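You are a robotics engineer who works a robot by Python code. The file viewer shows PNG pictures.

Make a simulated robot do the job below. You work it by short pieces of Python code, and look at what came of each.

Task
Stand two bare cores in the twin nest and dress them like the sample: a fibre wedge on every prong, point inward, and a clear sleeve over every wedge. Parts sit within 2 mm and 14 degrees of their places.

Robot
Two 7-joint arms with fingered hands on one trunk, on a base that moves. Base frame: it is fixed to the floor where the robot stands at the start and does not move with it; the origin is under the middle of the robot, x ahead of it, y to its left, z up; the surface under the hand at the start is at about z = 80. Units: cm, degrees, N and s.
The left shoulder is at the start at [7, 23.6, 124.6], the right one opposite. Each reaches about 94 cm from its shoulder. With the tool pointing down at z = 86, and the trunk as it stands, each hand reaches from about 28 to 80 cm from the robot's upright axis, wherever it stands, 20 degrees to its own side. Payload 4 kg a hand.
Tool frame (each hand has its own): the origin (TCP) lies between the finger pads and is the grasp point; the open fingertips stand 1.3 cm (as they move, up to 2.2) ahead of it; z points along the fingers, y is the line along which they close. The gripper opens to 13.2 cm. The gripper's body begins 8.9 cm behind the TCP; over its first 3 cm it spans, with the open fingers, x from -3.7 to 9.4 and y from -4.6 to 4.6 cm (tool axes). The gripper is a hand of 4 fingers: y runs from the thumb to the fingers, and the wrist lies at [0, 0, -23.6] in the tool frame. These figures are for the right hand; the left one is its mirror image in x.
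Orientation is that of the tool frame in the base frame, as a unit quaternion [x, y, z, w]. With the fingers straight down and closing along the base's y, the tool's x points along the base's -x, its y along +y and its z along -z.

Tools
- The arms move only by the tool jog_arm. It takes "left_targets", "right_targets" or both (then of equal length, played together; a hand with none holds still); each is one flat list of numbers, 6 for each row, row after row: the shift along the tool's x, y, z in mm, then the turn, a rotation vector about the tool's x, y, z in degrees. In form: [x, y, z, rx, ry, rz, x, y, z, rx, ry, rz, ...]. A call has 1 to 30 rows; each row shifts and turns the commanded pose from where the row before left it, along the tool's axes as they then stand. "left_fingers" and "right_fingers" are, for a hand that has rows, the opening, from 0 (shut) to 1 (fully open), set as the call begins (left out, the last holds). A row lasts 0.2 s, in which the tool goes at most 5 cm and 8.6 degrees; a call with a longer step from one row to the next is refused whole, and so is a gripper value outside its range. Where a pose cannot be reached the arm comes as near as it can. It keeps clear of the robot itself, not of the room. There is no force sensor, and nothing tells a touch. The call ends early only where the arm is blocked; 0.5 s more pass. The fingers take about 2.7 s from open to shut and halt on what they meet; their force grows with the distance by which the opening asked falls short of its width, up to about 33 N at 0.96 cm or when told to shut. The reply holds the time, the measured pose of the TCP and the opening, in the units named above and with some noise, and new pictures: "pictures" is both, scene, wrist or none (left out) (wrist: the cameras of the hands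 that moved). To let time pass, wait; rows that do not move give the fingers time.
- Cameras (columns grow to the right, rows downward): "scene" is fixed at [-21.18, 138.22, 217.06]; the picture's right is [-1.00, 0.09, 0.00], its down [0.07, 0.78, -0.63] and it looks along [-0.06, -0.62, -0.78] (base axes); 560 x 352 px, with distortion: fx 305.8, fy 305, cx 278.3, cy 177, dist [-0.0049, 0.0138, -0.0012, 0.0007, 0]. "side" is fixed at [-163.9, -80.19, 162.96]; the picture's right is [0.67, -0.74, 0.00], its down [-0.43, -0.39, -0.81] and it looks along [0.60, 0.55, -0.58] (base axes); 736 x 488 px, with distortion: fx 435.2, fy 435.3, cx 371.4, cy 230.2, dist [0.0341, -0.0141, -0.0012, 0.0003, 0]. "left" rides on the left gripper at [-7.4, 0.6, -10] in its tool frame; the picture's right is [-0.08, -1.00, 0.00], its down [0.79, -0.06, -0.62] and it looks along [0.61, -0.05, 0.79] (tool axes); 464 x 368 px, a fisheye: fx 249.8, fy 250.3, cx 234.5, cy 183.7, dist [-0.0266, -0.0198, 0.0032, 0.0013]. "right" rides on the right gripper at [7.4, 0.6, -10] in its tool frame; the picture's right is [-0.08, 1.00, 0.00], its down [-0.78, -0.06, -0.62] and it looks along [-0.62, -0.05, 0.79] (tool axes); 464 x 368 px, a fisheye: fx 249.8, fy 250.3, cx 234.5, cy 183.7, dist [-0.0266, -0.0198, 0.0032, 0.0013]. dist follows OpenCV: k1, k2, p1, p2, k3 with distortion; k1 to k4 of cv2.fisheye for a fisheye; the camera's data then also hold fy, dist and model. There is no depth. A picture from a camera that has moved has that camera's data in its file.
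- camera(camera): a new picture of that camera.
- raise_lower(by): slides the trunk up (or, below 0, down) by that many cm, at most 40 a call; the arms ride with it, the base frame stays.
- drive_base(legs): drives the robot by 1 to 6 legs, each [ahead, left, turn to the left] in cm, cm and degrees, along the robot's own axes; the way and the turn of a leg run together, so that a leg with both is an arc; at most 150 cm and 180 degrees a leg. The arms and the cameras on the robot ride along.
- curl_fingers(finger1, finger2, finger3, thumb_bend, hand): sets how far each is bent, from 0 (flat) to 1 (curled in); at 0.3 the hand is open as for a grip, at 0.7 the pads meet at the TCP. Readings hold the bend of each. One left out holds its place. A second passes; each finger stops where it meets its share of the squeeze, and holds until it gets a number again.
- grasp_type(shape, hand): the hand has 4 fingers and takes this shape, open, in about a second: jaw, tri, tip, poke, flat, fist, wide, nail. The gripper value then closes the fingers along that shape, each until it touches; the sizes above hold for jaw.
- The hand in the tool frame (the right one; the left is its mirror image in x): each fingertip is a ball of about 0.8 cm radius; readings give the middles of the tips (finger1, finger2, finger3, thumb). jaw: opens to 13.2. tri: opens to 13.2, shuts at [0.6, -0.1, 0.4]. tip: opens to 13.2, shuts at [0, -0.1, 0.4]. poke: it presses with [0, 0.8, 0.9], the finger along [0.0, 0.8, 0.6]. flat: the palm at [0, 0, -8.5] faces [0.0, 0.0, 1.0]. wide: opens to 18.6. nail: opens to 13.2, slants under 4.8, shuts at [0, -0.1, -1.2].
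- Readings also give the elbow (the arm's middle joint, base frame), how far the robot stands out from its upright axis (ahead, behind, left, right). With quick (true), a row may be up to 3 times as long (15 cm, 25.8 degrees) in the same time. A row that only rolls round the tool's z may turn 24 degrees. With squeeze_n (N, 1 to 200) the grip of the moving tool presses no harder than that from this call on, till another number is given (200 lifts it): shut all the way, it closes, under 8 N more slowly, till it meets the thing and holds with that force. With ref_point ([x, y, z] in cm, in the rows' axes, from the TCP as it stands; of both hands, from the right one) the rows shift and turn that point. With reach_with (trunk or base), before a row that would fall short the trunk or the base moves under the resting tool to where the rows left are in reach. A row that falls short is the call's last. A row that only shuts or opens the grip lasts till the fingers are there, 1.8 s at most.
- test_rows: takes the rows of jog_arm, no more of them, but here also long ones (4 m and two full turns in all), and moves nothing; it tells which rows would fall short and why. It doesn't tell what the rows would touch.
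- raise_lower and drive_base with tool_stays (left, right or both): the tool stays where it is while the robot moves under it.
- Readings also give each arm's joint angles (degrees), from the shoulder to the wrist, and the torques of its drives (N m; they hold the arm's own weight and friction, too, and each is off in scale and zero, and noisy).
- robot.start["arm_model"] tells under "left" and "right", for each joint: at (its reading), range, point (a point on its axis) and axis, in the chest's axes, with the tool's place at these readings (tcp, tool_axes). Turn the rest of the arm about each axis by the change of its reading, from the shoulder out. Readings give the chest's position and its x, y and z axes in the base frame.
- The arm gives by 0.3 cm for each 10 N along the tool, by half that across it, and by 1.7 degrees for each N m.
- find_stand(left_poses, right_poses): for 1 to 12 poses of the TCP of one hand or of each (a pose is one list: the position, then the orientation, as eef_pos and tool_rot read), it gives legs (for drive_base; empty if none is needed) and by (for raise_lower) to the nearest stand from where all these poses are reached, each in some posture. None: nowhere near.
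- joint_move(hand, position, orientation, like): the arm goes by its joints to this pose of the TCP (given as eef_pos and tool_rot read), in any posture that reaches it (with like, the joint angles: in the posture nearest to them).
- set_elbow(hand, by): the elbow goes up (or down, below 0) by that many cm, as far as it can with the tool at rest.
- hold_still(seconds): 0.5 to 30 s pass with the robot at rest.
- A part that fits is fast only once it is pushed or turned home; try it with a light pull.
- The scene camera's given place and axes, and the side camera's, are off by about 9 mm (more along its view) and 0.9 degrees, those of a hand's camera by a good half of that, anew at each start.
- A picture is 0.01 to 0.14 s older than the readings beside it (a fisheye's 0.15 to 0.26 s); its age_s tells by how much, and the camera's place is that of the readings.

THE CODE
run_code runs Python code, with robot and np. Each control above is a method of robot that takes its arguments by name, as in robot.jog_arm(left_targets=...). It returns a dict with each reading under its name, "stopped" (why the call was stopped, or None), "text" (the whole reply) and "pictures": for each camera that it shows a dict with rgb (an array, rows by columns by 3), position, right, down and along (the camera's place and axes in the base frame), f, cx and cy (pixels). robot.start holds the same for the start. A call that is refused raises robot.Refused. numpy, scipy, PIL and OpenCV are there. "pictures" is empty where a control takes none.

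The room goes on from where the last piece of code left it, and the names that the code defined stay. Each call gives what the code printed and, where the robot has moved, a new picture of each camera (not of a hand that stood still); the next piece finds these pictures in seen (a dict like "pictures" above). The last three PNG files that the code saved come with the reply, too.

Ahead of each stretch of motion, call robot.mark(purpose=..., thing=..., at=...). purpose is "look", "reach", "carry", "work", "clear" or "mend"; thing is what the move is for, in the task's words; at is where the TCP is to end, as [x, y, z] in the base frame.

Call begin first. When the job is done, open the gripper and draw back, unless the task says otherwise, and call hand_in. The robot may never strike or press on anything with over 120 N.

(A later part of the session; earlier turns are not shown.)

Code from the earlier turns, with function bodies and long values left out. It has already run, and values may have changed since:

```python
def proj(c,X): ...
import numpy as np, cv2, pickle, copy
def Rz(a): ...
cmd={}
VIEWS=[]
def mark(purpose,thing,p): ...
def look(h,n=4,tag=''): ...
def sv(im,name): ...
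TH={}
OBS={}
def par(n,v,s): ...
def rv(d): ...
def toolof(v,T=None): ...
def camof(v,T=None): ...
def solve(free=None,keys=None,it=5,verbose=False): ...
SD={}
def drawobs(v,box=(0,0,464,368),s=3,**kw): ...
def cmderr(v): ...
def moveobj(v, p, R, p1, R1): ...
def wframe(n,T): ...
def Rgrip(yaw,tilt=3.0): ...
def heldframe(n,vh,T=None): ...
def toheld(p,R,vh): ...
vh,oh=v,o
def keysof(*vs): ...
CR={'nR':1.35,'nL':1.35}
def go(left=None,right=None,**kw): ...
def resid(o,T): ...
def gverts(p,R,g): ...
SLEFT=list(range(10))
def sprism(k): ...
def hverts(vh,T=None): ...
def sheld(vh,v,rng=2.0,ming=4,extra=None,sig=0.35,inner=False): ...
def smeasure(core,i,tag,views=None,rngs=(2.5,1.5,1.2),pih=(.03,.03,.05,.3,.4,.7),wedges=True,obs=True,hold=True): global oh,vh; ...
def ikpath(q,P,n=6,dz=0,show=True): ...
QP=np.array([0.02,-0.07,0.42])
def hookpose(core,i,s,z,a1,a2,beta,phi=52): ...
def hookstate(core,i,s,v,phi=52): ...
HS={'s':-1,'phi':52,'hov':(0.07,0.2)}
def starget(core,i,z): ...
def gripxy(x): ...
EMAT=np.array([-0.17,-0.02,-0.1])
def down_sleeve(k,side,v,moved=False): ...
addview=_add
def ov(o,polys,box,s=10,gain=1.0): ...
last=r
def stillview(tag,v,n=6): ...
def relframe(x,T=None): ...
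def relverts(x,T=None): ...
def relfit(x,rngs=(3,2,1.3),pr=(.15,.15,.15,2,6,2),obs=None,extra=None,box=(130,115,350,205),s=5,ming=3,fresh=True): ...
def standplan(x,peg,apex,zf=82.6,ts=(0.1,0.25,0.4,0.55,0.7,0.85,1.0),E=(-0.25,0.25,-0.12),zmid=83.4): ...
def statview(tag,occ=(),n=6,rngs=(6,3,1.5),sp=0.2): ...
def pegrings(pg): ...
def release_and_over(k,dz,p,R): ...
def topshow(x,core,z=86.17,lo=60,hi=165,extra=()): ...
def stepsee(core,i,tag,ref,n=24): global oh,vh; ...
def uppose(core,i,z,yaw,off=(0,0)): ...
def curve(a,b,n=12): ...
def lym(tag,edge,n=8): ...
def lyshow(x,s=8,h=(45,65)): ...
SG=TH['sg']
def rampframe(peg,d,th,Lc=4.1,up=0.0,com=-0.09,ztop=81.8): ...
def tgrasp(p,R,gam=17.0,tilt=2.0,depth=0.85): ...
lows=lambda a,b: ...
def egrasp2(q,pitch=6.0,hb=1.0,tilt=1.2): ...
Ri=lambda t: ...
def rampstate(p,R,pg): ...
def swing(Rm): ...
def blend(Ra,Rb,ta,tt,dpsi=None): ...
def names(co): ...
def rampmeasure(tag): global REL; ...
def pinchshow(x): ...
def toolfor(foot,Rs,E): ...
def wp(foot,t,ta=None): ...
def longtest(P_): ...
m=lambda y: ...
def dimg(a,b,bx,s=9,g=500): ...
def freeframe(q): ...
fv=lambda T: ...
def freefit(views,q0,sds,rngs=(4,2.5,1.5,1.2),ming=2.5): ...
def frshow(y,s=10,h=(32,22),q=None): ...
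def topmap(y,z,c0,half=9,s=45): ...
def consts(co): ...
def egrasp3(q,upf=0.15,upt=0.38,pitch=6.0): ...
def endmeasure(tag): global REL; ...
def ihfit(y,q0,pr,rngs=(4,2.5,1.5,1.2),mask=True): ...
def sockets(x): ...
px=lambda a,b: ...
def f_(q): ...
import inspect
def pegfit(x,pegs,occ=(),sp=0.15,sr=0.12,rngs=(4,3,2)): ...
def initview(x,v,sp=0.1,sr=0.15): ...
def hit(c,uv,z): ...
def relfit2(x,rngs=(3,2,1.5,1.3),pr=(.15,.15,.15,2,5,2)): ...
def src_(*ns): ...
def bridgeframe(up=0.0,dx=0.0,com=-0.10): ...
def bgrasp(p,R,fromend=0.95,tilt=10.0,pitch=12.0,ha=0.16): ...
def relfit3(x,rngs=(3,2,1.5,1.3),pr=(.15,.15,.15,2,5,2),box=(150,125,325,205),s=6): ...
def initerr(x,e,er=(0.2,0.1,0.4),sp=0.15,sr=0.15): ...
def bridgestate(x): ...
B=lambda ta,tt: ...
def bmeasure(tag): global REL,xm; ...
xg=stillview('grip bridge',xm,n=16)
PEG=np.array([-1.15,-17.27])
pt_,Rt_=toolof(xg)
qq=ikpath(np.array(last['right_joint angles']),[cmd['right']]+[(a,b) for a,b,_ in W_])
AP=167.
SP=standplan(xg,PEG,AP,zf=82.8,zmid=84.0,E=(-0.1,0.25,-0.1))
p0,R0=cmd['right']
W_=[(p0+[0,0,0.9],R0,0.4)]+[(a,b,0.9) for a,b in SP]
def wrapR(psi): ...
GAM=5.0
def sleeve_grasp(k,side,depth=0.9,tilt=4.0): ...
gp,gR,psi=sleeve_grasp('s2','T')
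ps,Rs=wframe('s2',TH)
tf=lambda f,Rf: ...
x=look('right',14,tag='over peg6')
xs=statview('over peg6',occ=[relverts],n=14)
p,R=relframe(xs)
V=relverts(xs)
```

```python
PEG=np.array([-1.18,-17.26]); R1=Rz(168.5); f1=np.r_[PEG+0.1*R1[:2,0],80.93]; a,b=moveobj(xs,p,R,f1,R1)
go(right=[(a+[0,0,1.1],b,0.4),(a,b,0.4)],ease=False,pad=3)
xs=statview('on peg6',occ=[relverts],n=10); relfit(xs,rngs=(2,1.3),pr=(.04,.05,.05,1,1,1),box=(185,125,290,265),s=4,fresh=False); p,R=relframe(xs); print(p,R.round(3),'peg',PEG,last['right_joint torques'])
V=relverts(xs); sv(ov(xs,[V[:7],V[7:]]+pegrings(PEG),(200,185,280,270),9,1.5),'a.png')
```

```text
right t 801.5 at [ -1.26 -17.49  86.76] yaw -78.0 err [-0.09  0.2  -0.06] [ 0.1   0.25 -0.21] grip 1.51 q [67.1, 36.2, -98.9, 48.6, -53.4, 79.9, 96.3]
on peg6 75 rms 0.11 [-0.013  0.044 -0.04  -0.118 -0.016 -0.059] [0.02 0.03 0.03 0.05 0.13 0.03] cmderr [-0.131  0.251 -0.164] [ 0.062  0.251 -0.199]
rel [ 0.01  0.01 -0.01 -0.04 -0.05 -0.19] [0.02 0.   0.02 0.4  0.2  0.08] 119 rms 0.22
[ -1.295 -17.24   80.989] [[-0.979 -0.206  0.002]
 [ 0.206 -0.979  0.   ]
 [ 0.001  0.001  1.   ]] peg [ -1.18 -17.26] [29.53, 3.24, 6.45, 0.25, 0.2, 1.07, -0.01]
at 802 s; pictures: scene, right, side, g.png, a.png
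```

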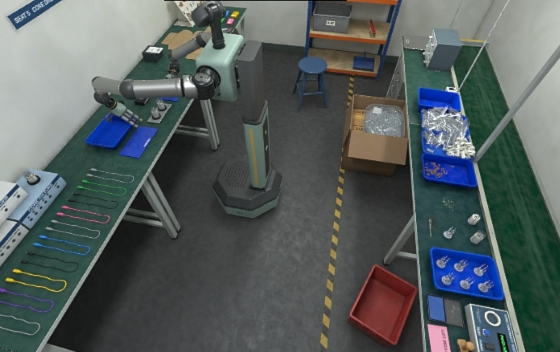

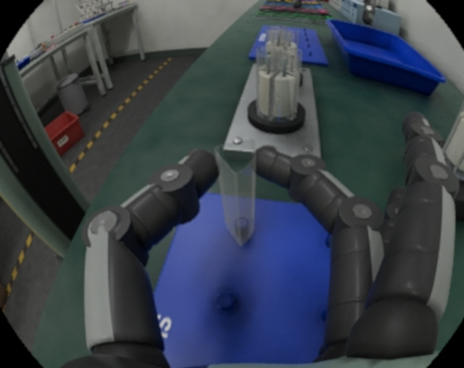

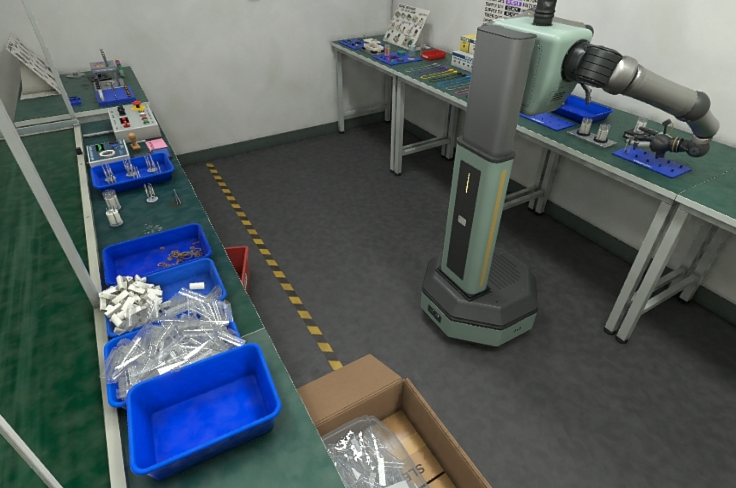

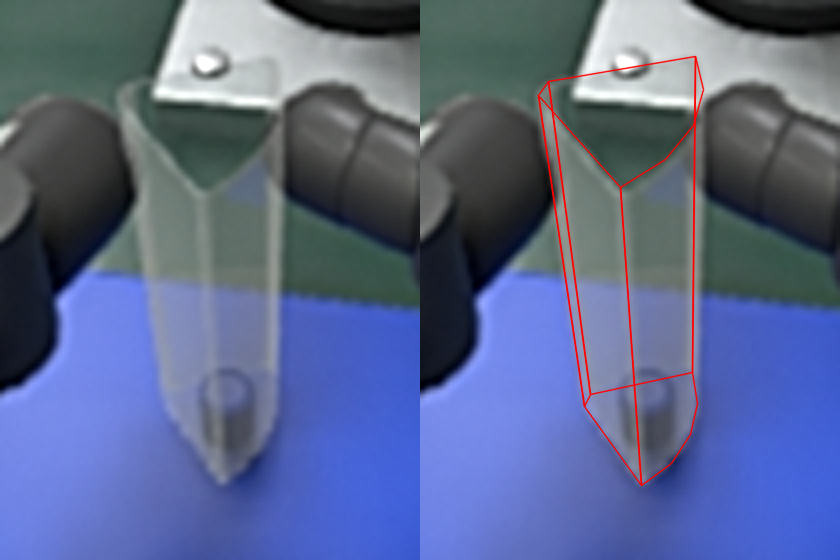

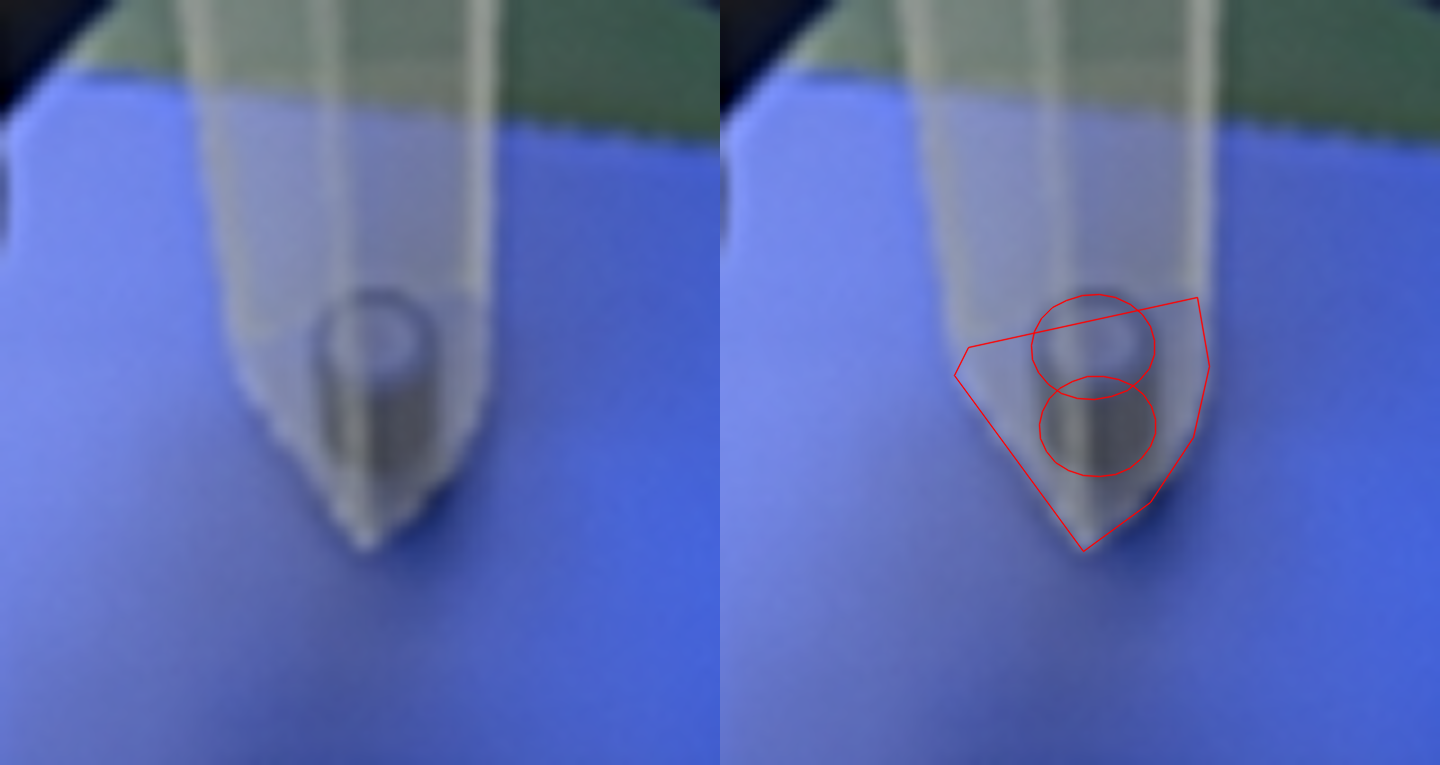

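```python
mark('mend','the last clear sleeve, set down on the peg',cmd['right'][0]-[0,0,0.28])
v=release_and_over('s2',-0.28,p,R); print(TH['s2'],SD['s2'],EMAT)
V=sprism(2) ; u=proj(camof(v),V.mean(0)).round().astype(int); sv(drawobs(v,(u[0]-45,u[1]-60,u[0]+45,u[1]+60),7,sharp=1,gain=1.4),'g.png')
```

```text
right t 802.7 at [ -1.26 -17.33  86.46] yaw -77.9 err [-0.09  0.36 -0.08] [ 0.15  0.32 -0.16] grip 1.51 q [66.9, 35.8, -99.3, 47.9, -52.9, 80.2, 96.3]
right t 804.2 at [ -1.25 -17.33  86.47] yaw -78.0 err [-0.08  0.36 -0.07] [ 0.1   0.25 -0.21] grip 2.83 q [66.9, 35.8, -99.3, 47.9, -52.9, 80.2, 96.3]
psi -101.86432276438927
every row is in reach
right fingertips at the last pose, as now bent (base frame): [[46.5, -49.2, 92.0], [38.7, -47.2, 89.4], [44.2, -53.1, 91.4], [34.5, -44.9, 89.3]]
right t 807.8 at [ -1.18 -17.24  89.83] yaw -101.7 err [-0.02  0.4  -0.07] [0.45 0.36 0.16] grip 2.86 q [89.4, 36.5, -94.3, 98.3, -79.2, -3.1, 162.5]
pre s2 n 109 rms 0.25 view [-0.161 -0.108  0.076 -0.091 -0.123 -0.02 ] sd [0.02 0.07 0.02 0.07 0.08 0.06] cmderr [-0.227  0.329 -0.069] [0.259 0.329 0.211] [ -1.321 -17.118 168.942]
[ -1.321 -17.118 168.942] [0.014 0.061 0.448] [-0.15  0.35 -0.2 ]
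at 808 s; pictures: scene, right, side, g.png
```

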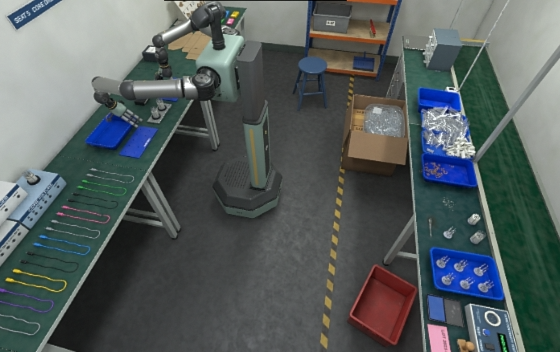

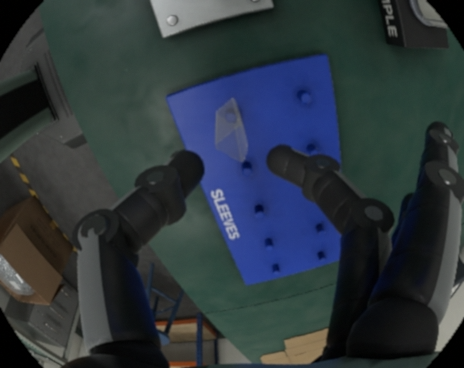

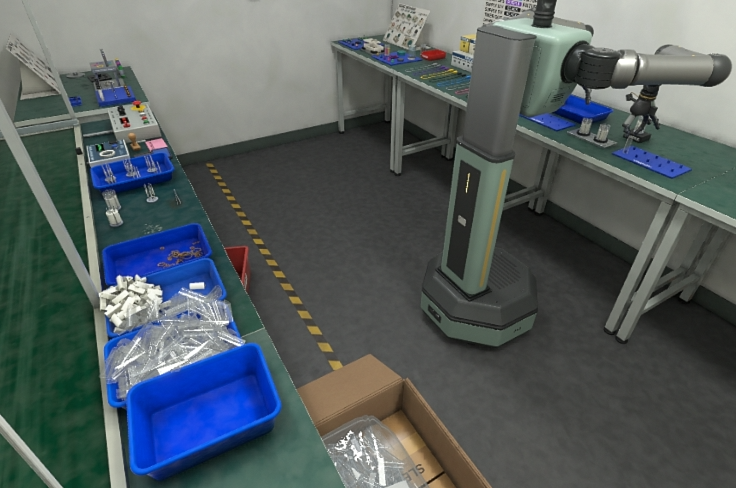

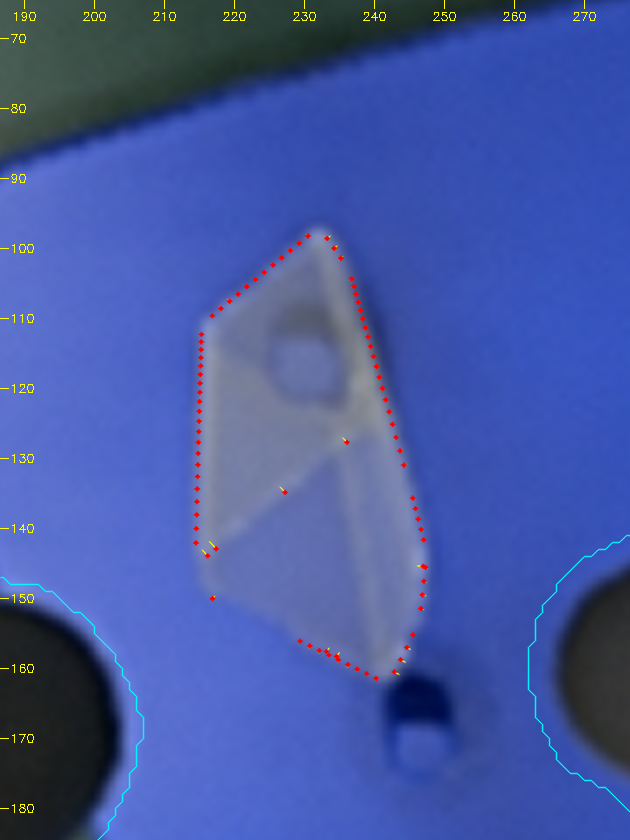

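```python
EMAT=np.array([-0.2,0.33,-0.1]); mark('reach','clear sleeve',sleeve_grasp('s2','T')[0])
v=down_sleeve('s2','T',v); print(last['right_fingertips'],QP,TH['s2'])
pt,Rt=toolof(v); V=(gverts(*wframe('s2',TH),SG)-pt)@Rt; f=lambda a,b:a+(b-a)*(0.42-a[2])/(b[2]-a[2])
print('point',f(V[:2].mean(0),V[7:9].mean(0))[:2].round(3),'ridge',f(V[4],V[11])[:2].round(3),'rim z %.2f'%V[7:].mean(0)[2])
sv(drawobs(v,(190,100,285,210),8,sharp=1,gain=1.5),'g.png')
```

```text
right t 809.1 at [ -1.01 -17.16  86.97] yaw -101.2 err [ 0.1   0.33 -0.01] [ 0.11  0.2  -0.04] grip 2.86 q [90.6, 35.5, -100.1, 97.9, -74.2, -3.4, 162.5]
at s2 n 162 rms 0.21 view [-0.148 -0.004 -0.096  0.023 -0.064  0.065] sd [0.01 0.03 0.01 0.05 0.05 0.05] cmderr [-0.123  0.335 -0.087] [0.116 0.017 0.02 ] [ -1.33  -17.137 168.61 ]
   pinch off by: across -0.057 along -0.098 up 0.007 yaw -0.2
[[2.28, 10.21, -1.18], [-0.01, 2.37, 0.65], [-2.32, 10.25, -1.17], [-0.01, -2.48, 0.42]] [ 0.02 -0.07  0.42] [ -1.33  -17.137 168.61 ]
point [-0.036 -1.082] ridge [-0.043  0.743] rim z -0.48
at 809 s; pictures: scene, right, side, g.png
```

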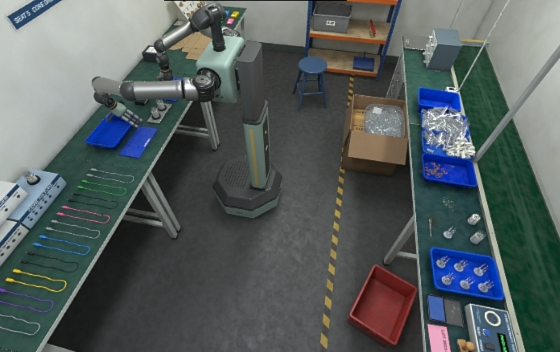

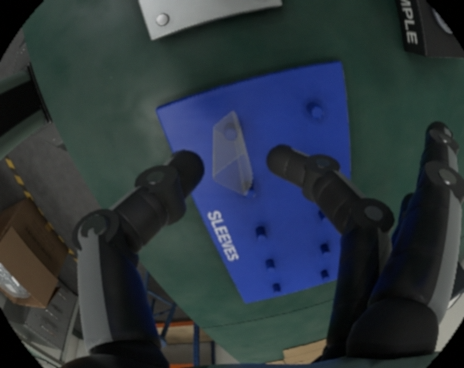

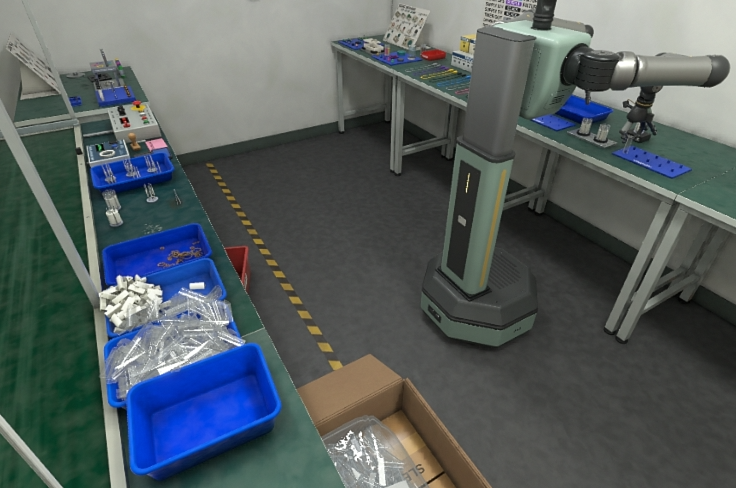

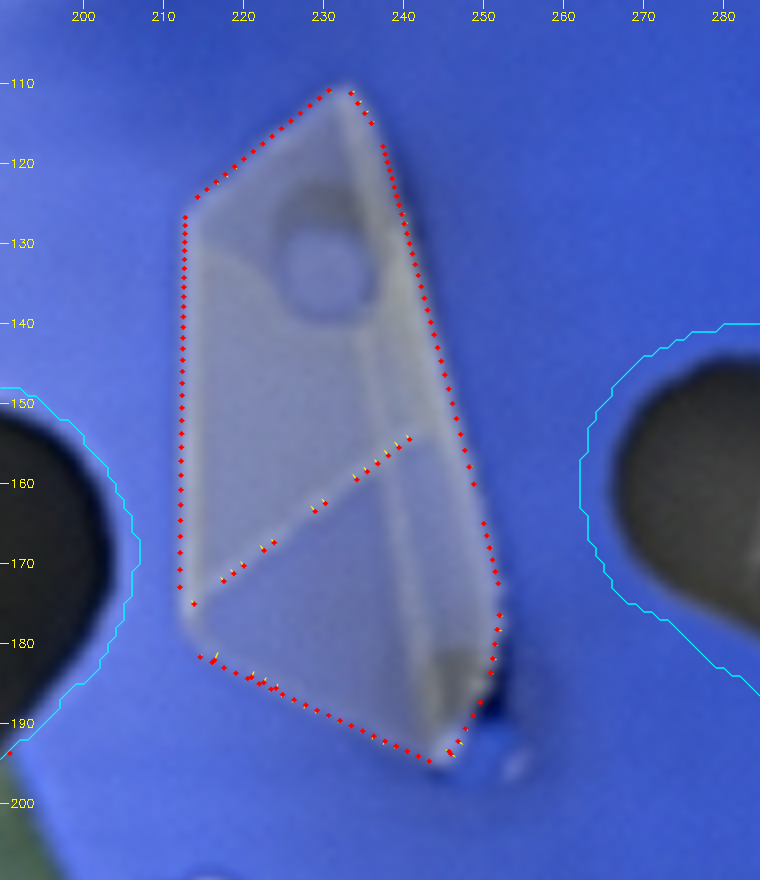

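```python
k='s2'; vat=v
go(right=[cmd['right']],rf=0.0,squeeze_n=3,pad=3); print('tips',last['right_fingertips'],last['right_grip_width'])
vg=stillview('grip s2 b',vat,n=16); q=toheld(*wframe(k,TH),vg); print('expected',q); par('ih',np.array(q,float),[.1,.15,.04,3,3,5]); par('sq',[1.0],0.001)
for kk in keysof(vat): OBS.pop(kk)
for rng in(4.5,3,1.5,1.2): n=sheld(vg,vg,rng,2.5); solve(['ih'],keysof(vg),it=4)
rr=np.concatenate([resid(OBS[kk],TH) for kk in keysof(vg)]); print('ih',TH['ih'],SD['ih'].round(2),n,'rms %.2f'%np.sqrt(np.minimum(rr**2,2).mean()))
sv(drawobs(vg,(190,100,285,210),8,sharp=1,gain=1.5),'g.png')
for kk in keysof(vg): OBS.pop(kk)
gripxy(vg); print(heldframe('ih',vg))
```

```text
right t 811.0 at [ -1.02 -17.16  86.99] yaw -101.2 err [0.09 0.33 0.01] [ 0.21 -0.04 -0.04] grip 1.2 q [90.6, 35.5, -100.1, 98.0, -74.2, -3.4, 162.5]
tips [[2.28, 9.5, -0.56], [0.05, 1.43, 0.54], [-2.2, 9.24, -0.45], [0.02, -1.71, 0.36]] 1.2
expected [  0.542  -0.552  -6.176  -4.19   -4.987 -90.408]
ih [  0.617  -0.397  -6.129  -4.314  -5.589 -93.206] [0.01 0.01 0.03 0.09 0.15 0.36] (np.int64(42), np.int64(29), np.int64(46)) rms 0.30
   in the pinch: point [-0.007 -0.916] ridge [-0.103  0.906] rim z -0.52
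(array([ -1.196, -17.243,  80.723]), array([[-0.969, -0.245,  0.004],
       [ 0.245, -0.969,  0.01 ],
       [ 0.002,  0.011,  1.   ]]))
at 811 s; pictures: scene, right, side, g.png
```

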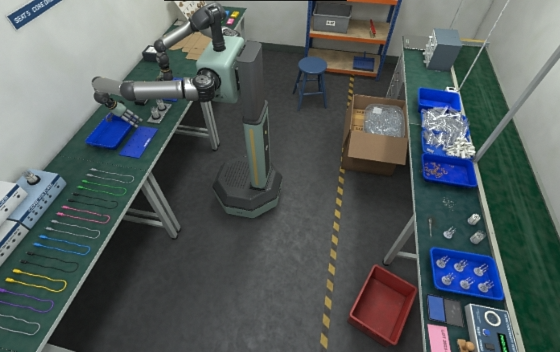

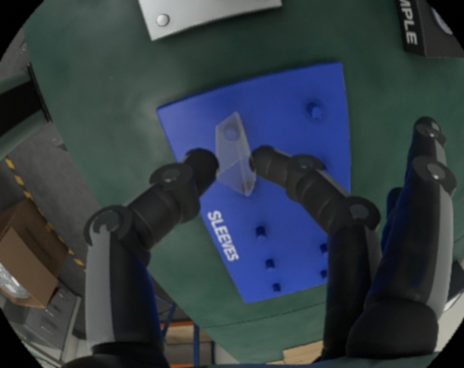

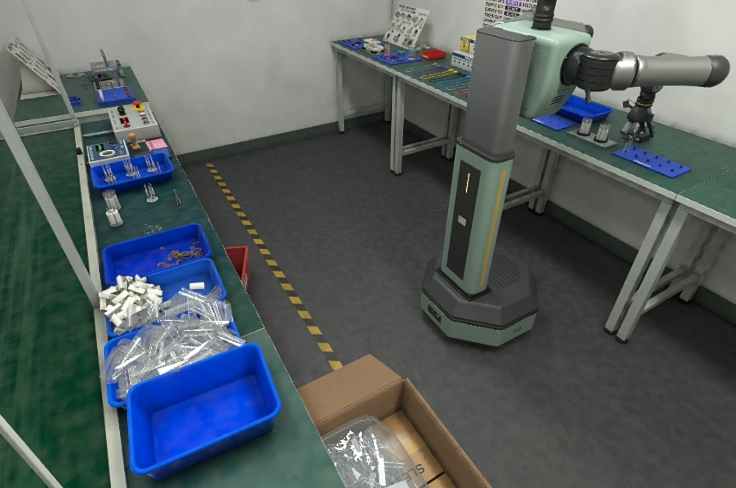

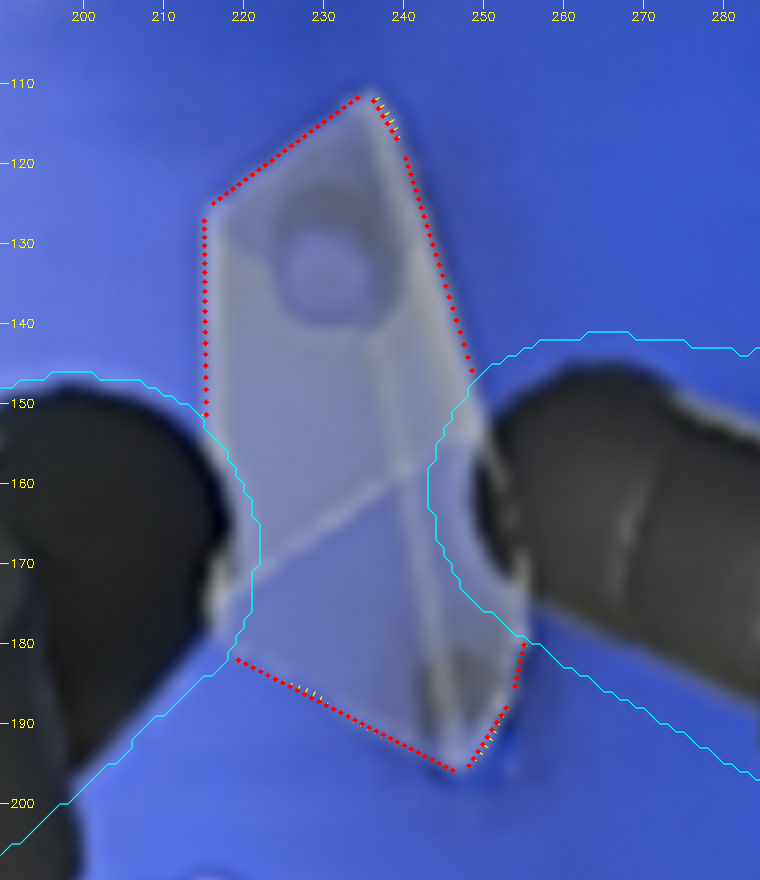

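```python
ih_now=TH['ih'].copy(); vg_now=vg
VL=list(VIEWS.values()) if isinstance(VIEWS,dict) else list(VIEWS)
def quickih(x,q):
    par('ih',np.array(q,float),[.15,.15,.08,3,3,5])
    for rng in(4.5,3,1.5,1.2): n=sheld(x,x,rng,2.5); solve(['ih'],[k for k in keysof(x) if k[1].startswith('ih')],it=4)
    rr=np.concatenate([resid(OBS[kk],TH) for kk in keysof(x) if kk[1].startswith('ih')]); [OBS.pop(kk) for kk in keysof(x) if kk[1].startswith('ih')]
    return np.sqrt(np.minimum(rr**2,2).mean())
for x in VL:
    if x['hand']=='right' and x['tag'].startswith('grip s') and x['tag']!='grip s2 b' and 'v%d'%x['id'] in TH:
        ft=np.array(x['read']['right_fingertips']); r_=quickih(x,(0.0,-0.55,-6.17,-6,0,90 if x['tag']=='grip s5' else -89.5)); print(x['id'],x['tag'],'t %.0f'%x['read']['clock'],'w',x['read']['right_grip_width'],'tips %.2f'%(ft[1,1]-ft[3,1]),'rms %.2f'%r_,'yaw %.1f'%TH['ih'][5],end=''); gripxy(x)
par('ih',ih_now,[.03,.03,.04,.3,.4,.6])
```

```text
189 grip s9 t 246 w 1.67 tips 3.18 rms 0.25 yaw -83.9   in the pinch: point [-0.23  -0.947] ridge [-0.04  0.87] rim z -0.51
208 grip s4 t 271 w 1.56 tips 3.10 rms 0.40 yaw -89.6   in the pinch: point [-0.153 -0.938] ridge [-0.143  0.889] rim z -0.31
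215 grip s1 t 284 w 1.35 tips 3.34 rms 0.26 yaw -88.7   in the pinch: point [ 0.052 -0.817] ridge [0.093 1.016] rim z -0.55
278 grip s5 t 325 w 1.14 tips 3.23 rms 0.32 yaw 89.7   in the pinch: point [0.143 0.946] ridge [ 0.152 -0.883] rim z -0.46
289 grip s2 t 337 w 1.68 tips 3.35 rms 0.25 yaw -90.1   in the pinch: point [ 0.12  -0.947] ridge [0.119 0.881] rim z -0.62
317 grip s6 t 374 w 1.66 tips 3.31 rms 0.23 yaw -91.0   in the pinch: point [ 0.096 -0.912] ridge [0.066 0.917] rim z -0.53
333 grip s7 t 399 w 1.52 tips 3.12 rms 0.26 yaw -90.1   in the pinch: point [ 0.114 -0.898] ridge [0.114 0.934] rim z -0.42
349 grip s0 t 425 w 1.38 tips 3.32 rms 0.31 yaw -91.3   in the pinch: point [ 0.046 -0.899] ridge [0.006 0.93 ] rim z -0.53
367 grip s8 t 456 w 1.4 tips 3.25 rms 0.20 yaw -90.6   in the pinch: point [ 0.061 -0.823] ridge [0.043 1.013] rim z -0.53
393 grip s3 t 499 w 1.23 tips 3.32 rms 0.22 yaw -92.9   in the pinch: point [-0.022 -0.88 ] ridge [-0.114  0.951] rim z -0.65
394 grip s3 b t 499 w 1.23 tips 3.32 rms 0.21 yaw -92.9   in the pinch: point [-0.02 -0.88] ridge [-0.112  0.951] rim z -0.65
439 grip s2 t 582 w 1.6 tips 3.22 rms 0.17 yaw -90.9   in the pinch: point [ 0.033 -0.908] ridge [0.004 0.919] rim z -0.50
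500 grip s2 t 676 w 1.47 tips 3.34 rms 0.23 yaw -90.5   in the pinch: point [ 0.026 -0.775] ridge [0.011 1.06 ] rim z -0.48
at 811 s; pictures: none, as the robot has not moved
```

```python
vg=vg_now; p,R=heldframe('ih',vg); core,i='nL',0; SLEFT[:]=[]; HELD=True
HS.update(s=-1,yaw=-1.0,phi=50,hov=(-0.23,0.40)); EL=np.array([-0.27,0.29,0.03])
tp,tR=moveobj(vg,p,R,*starget('nL',0,89.2)); tp=tp+cmderr(vg)[0]-EL; p0,R0=cmd['right']; print(tp,swing(tR),swing(R0))
pi_=(p-toolof(vg)[0])@toolof(vg)[1]; RC0=R0.copy()
def cw(foot,t): b=blend(RC0,tR,t,t); return np.array(foot,float)-b@pi_-np.array([-0.2,0.3,-0.05]),b
mark('carry','clear sleeve',tp-[0,0,4.8])
W_=[(p0+[0,0,1.6],R0,0.4),(*cw((-0.9,-17.1,84.5),0.04),0.8),(*cw((0.5,-16.0,88.0),0.18),1.0),(*cw((2.3,-13.6,90.4),0.35),1.0)]
go(right=W_,w=3,pad=2); print(last['right_grip_width'],last['right_fingertips'])
x=look('right',12,tag='carry 1'); addview(x); r_=quickih(x,ih_now); print('rms %.2f'%r_,(TH['ih']-ih_now).round(2)); gripxy(x); par('ih',ih_now,[.03,.03,.04,.3,.4,.6])
```

```text
[ 2.644  4.809 95.274] (array([10.067,  8.44 ,  0.   ]), np.float64(-56.17180324796875)) (array([ 3.98 , -5.082,  0.   ]), np.float64(-100.99622758521373))
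right t 815.2 at [  2.84 -13.6   96.46] yaw -85.0 err [ 0.03  0.31 -0.16] [0.25 0.33 0.37] grip 1.23 q [106.3, 25.5, -109.0, 85.8, -73.4, 18.4, 145.4]
1.23 [[2.28, 9.5, -0.56], [0.05, 1.43, 0.54], [-2.31, 9.01, -0.34], [0.02, -1.71, 0.36]]
rms 0.28 [-0.02 -0.14  0.03 -1.57  0.23 -0.84]
   in the pinch: point [ 0.003 -0.907] ridge [-0.117  0.918] rim z -0.53
at 816 s; pictures: scene, right, side
```

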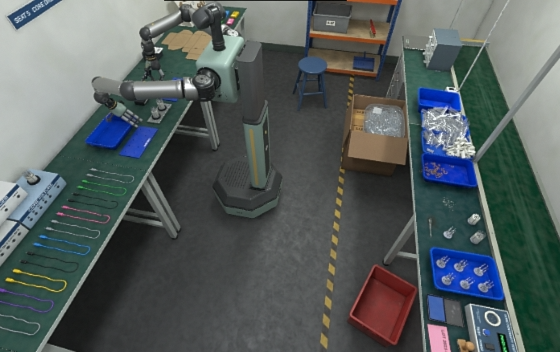

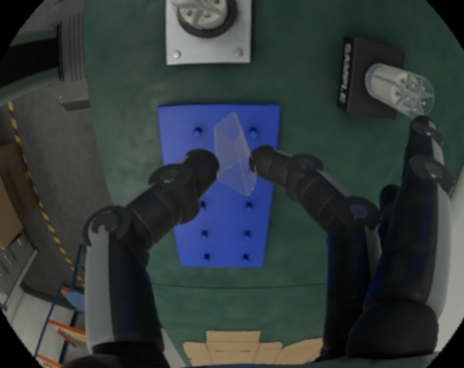

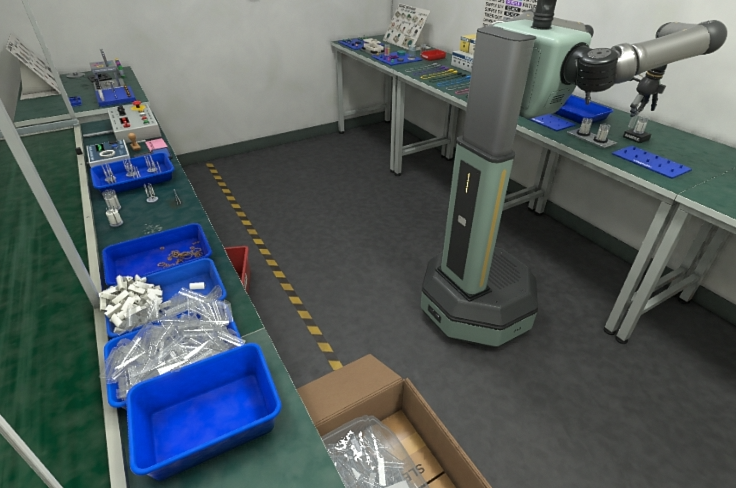

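```python
ih1=TH['ih'].copy(); ih1=ih_now+[-0.02,-0.14,0.03,-1.57,0.23,-0.84]; par('ih',ih1,[.03,.03,.04,.3,.4,.6]); p,R=heldframe('ih',vg)
tp,tR=moveobj(vg,p,R,*starget('nL',0,89.2)); tp=tp+cmderr(vg)[0]-EL; pi_=(p-toolof(vg)[0])@toolof(vg)[1]
W_=[(*cw((3.5,-9.5,90.7),0.52),1.0),(*cw((3.8,-4.5,90.7),0.72),1.1),(*cw((3.3,0.5,90.6),0.9),1.0)]
go(right=W_,w=3,pad=2); print(last['right_grip_width'],last['right_fingertips'])
x=look('right',12,tag='carry 2'); addview(x); r_=quickih(x,ih1); print('rms %.2f'%r_,(TH['ih']-ih1).round(2)); gripxy(x); par('ih',ih1,[.03,.03,.04,.3,.4,.6])
```

```text
right t 820.0 at [ 4.16  0.31 96.85] yaw -59.6 err [-0.14  0.4   0.11] [0.12 0.33 0.39] grip 1.34 q [105.5, 3.4, -112.4, 63.5, -70.8, 33.6, 121.8]
1.34 [[2.28, 9.26, -0.35], [0.06, 1.28, 0.54], [-2.31, 9.01, -0.34], [0.05, -1.81, 0.41]]
rms 0.21 [ 0.08  0.1  -0.1   1.63  0.3  -0.42]
   in the pinch: point [-0.091 -0.955] ridge [-0.228  0.864] rim z -0.45
at 821 s; pictures: scene, right, side
```

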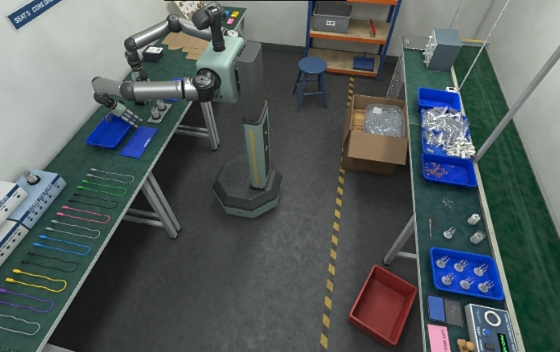

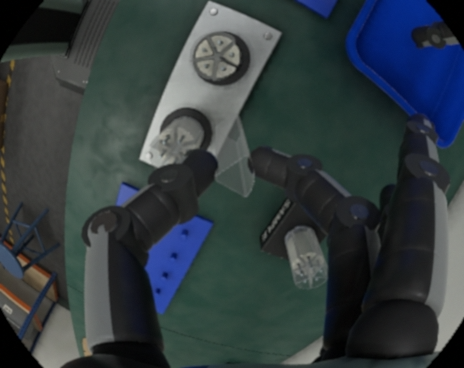

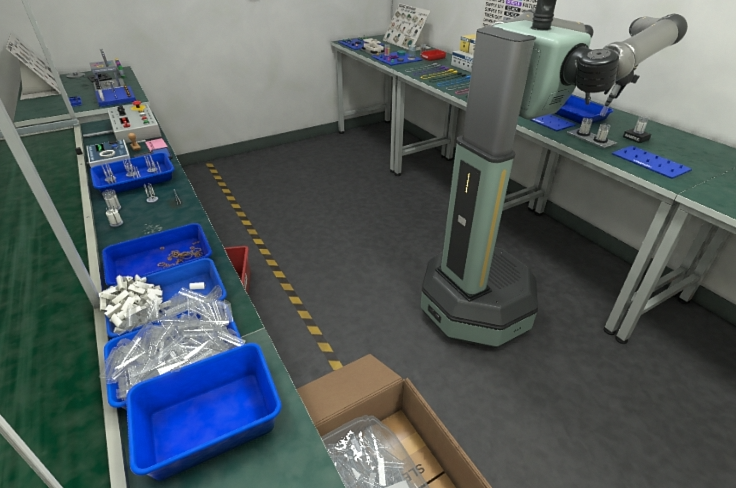

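```python
VL=list(VIEWS.values()) if isinstance(VIEWS,dict) else list(VIEWS); G=[y for y in VL if y['tag'] in('grip s2 b','carry 1','carry 2')]
ims=[]
for y in G:
    V=hverts(y); A=ov(y,[V[:7],V[7:]],(205,105,268,203),10,1.7); ims.append(A[:,A.shape[1]//2:])
sv(np.hstack(ims),'g.png')
```

```text
at 821 s; pictures: g.png
```

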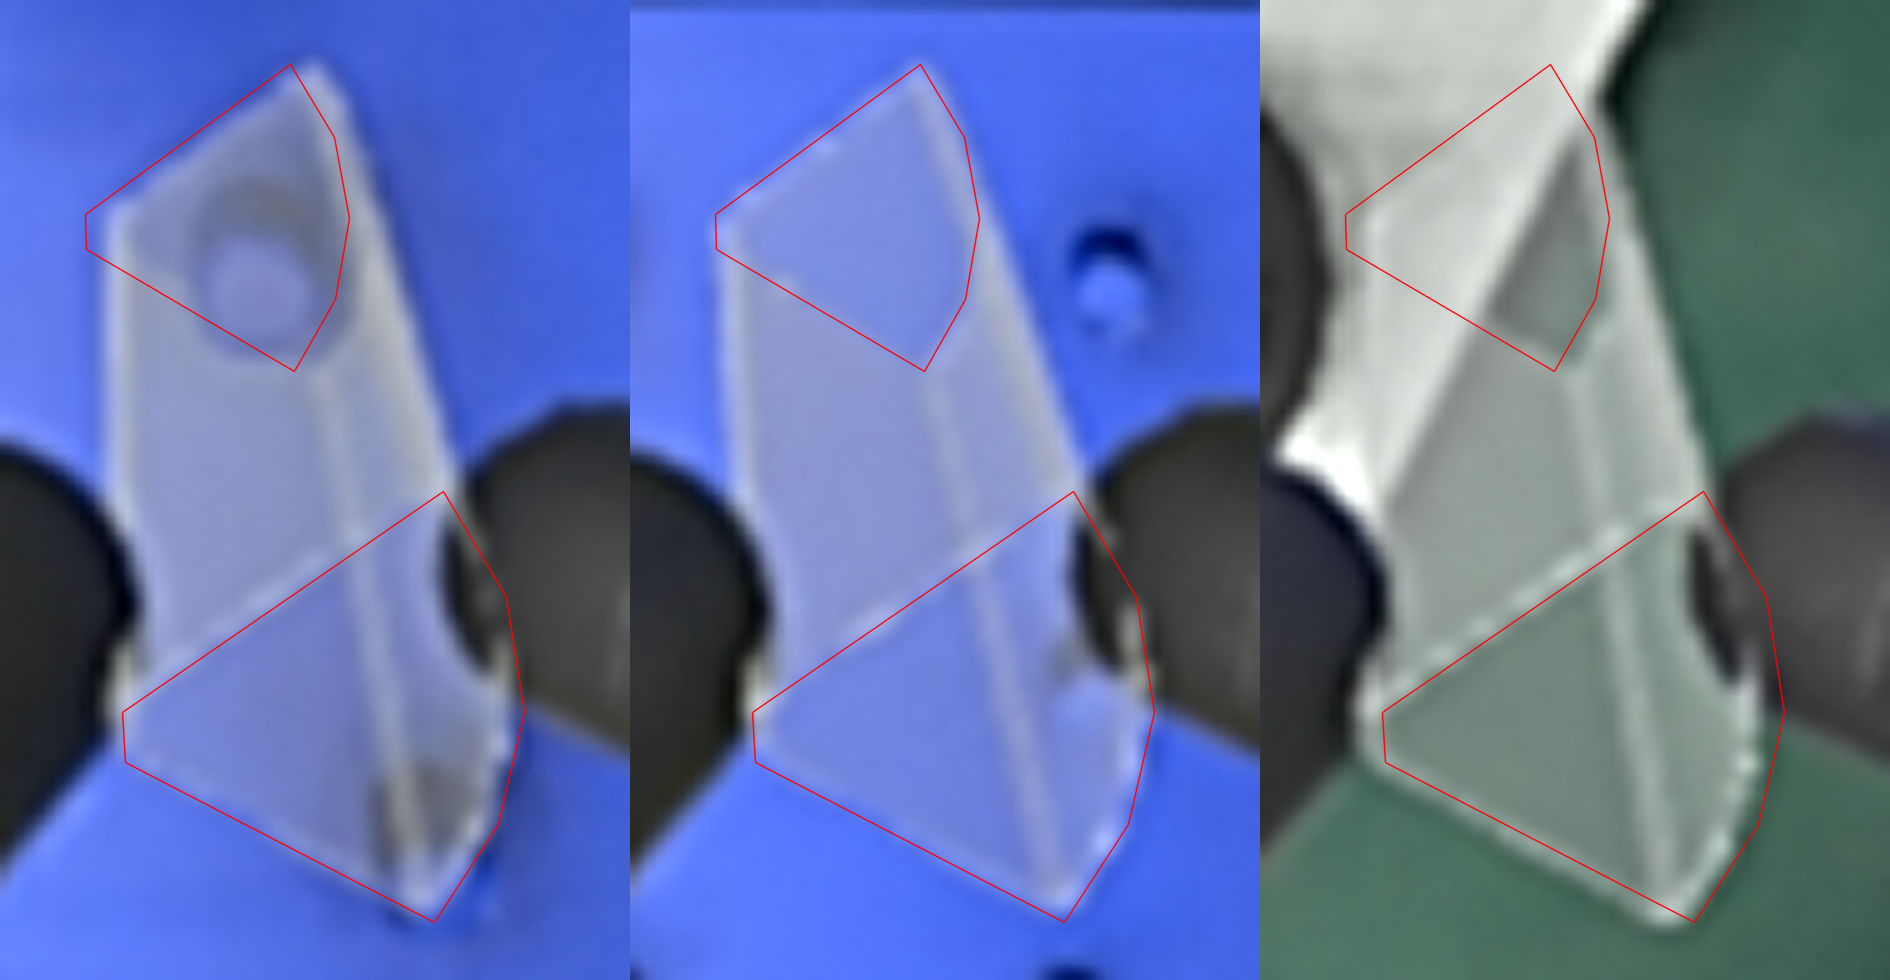

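```python
ih2=ih1+[0.04,0.1,-0.04,1.63,0.3,-0.42]; par('ih',ih2,[.03,.03,.04,.3,.4,.6]); p,R=heldframe('ih',vg)
tp,tR=moveobj(vg,p,R,*starget('nL',0,89.15)); tp=tp+cmderr(vg)[0]-EL; p0,R0=cmd['right']
W_=[(0.35*p0+0.65*tp+[0,0,0.45],blend(R0,tR,0.7,0.7),0.8),(tp+[0.08,-0.3,0.35],tR,0.6),(tp,tR,0.4)]
go(right=W_,w=3,pad=3); print(last['right_grip_width'],last['right_fingertips']); assert last['right_grip_width']>0.8
v=look('right',24,tag='hover s nL0'); o=look('left',24,tag='obs hover s nL0'); CR['nL']=2.05
r=smeasure('nL',0,'hover s nL0',views=(v,o),pih=(.06,.08,.06,.8,.6,1.2)); gripxy(vh); hookstate('nL',0,HS['s'],vh,HS['phi'])
sv(topshow(vh,'nL',extra=[hverts(vh)[:7]]),'a.png')
```

```text
right t 823.2 at [ 2.41  5.29 95.36] yaw -54.7 err [-0.23  0.4   0.12] [0.2  0.21 0.04] grip 1.34 q [103.6, -4.2, -113.2, 57.7, -70.8, 36.1, 119.1]
1.34 [[2.28, 9.26, -0.35], [0.06, 1.28, 0.54], [-2.31, 9.01, -0.34], [0.05, -1.81, 0.41]]
hover s nL0 ih [  0.647  -0.441  -6.168  -4.298  -5.069 -94.389] sd [0.02 0.01 0.03 0.11 0.17 0.39] core [ 0.13   4.618 32.375] zw 86.168 rms 0.33 0.31 0.17 cmderr [-0.269  0.168  0.042]
   wedges [[-0.03, 0.03, -0.53], [0.03, -0.01, 0.3], [-0.02, 0.02, -1.39], [-0.09, -0.07, 1.1], [-0.06, -0.03, 1.11]]
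   sleeve foot against wedge top: out 0.363 tang -0.158 up 2.972 | lean 7.4 6.1 | yaw -0.9 (wedge -0.5)
   in the pinch: point [-0.067 -0.958] ridge [-0.201  0.862] rim z -0.48
   hook corner: flank -0.086 back 0.378 up 2.813 | lean 9.5 side -0.0 | yaw 0.1
at 823 s; pictures: scene, right, side, m.png, a.png
```

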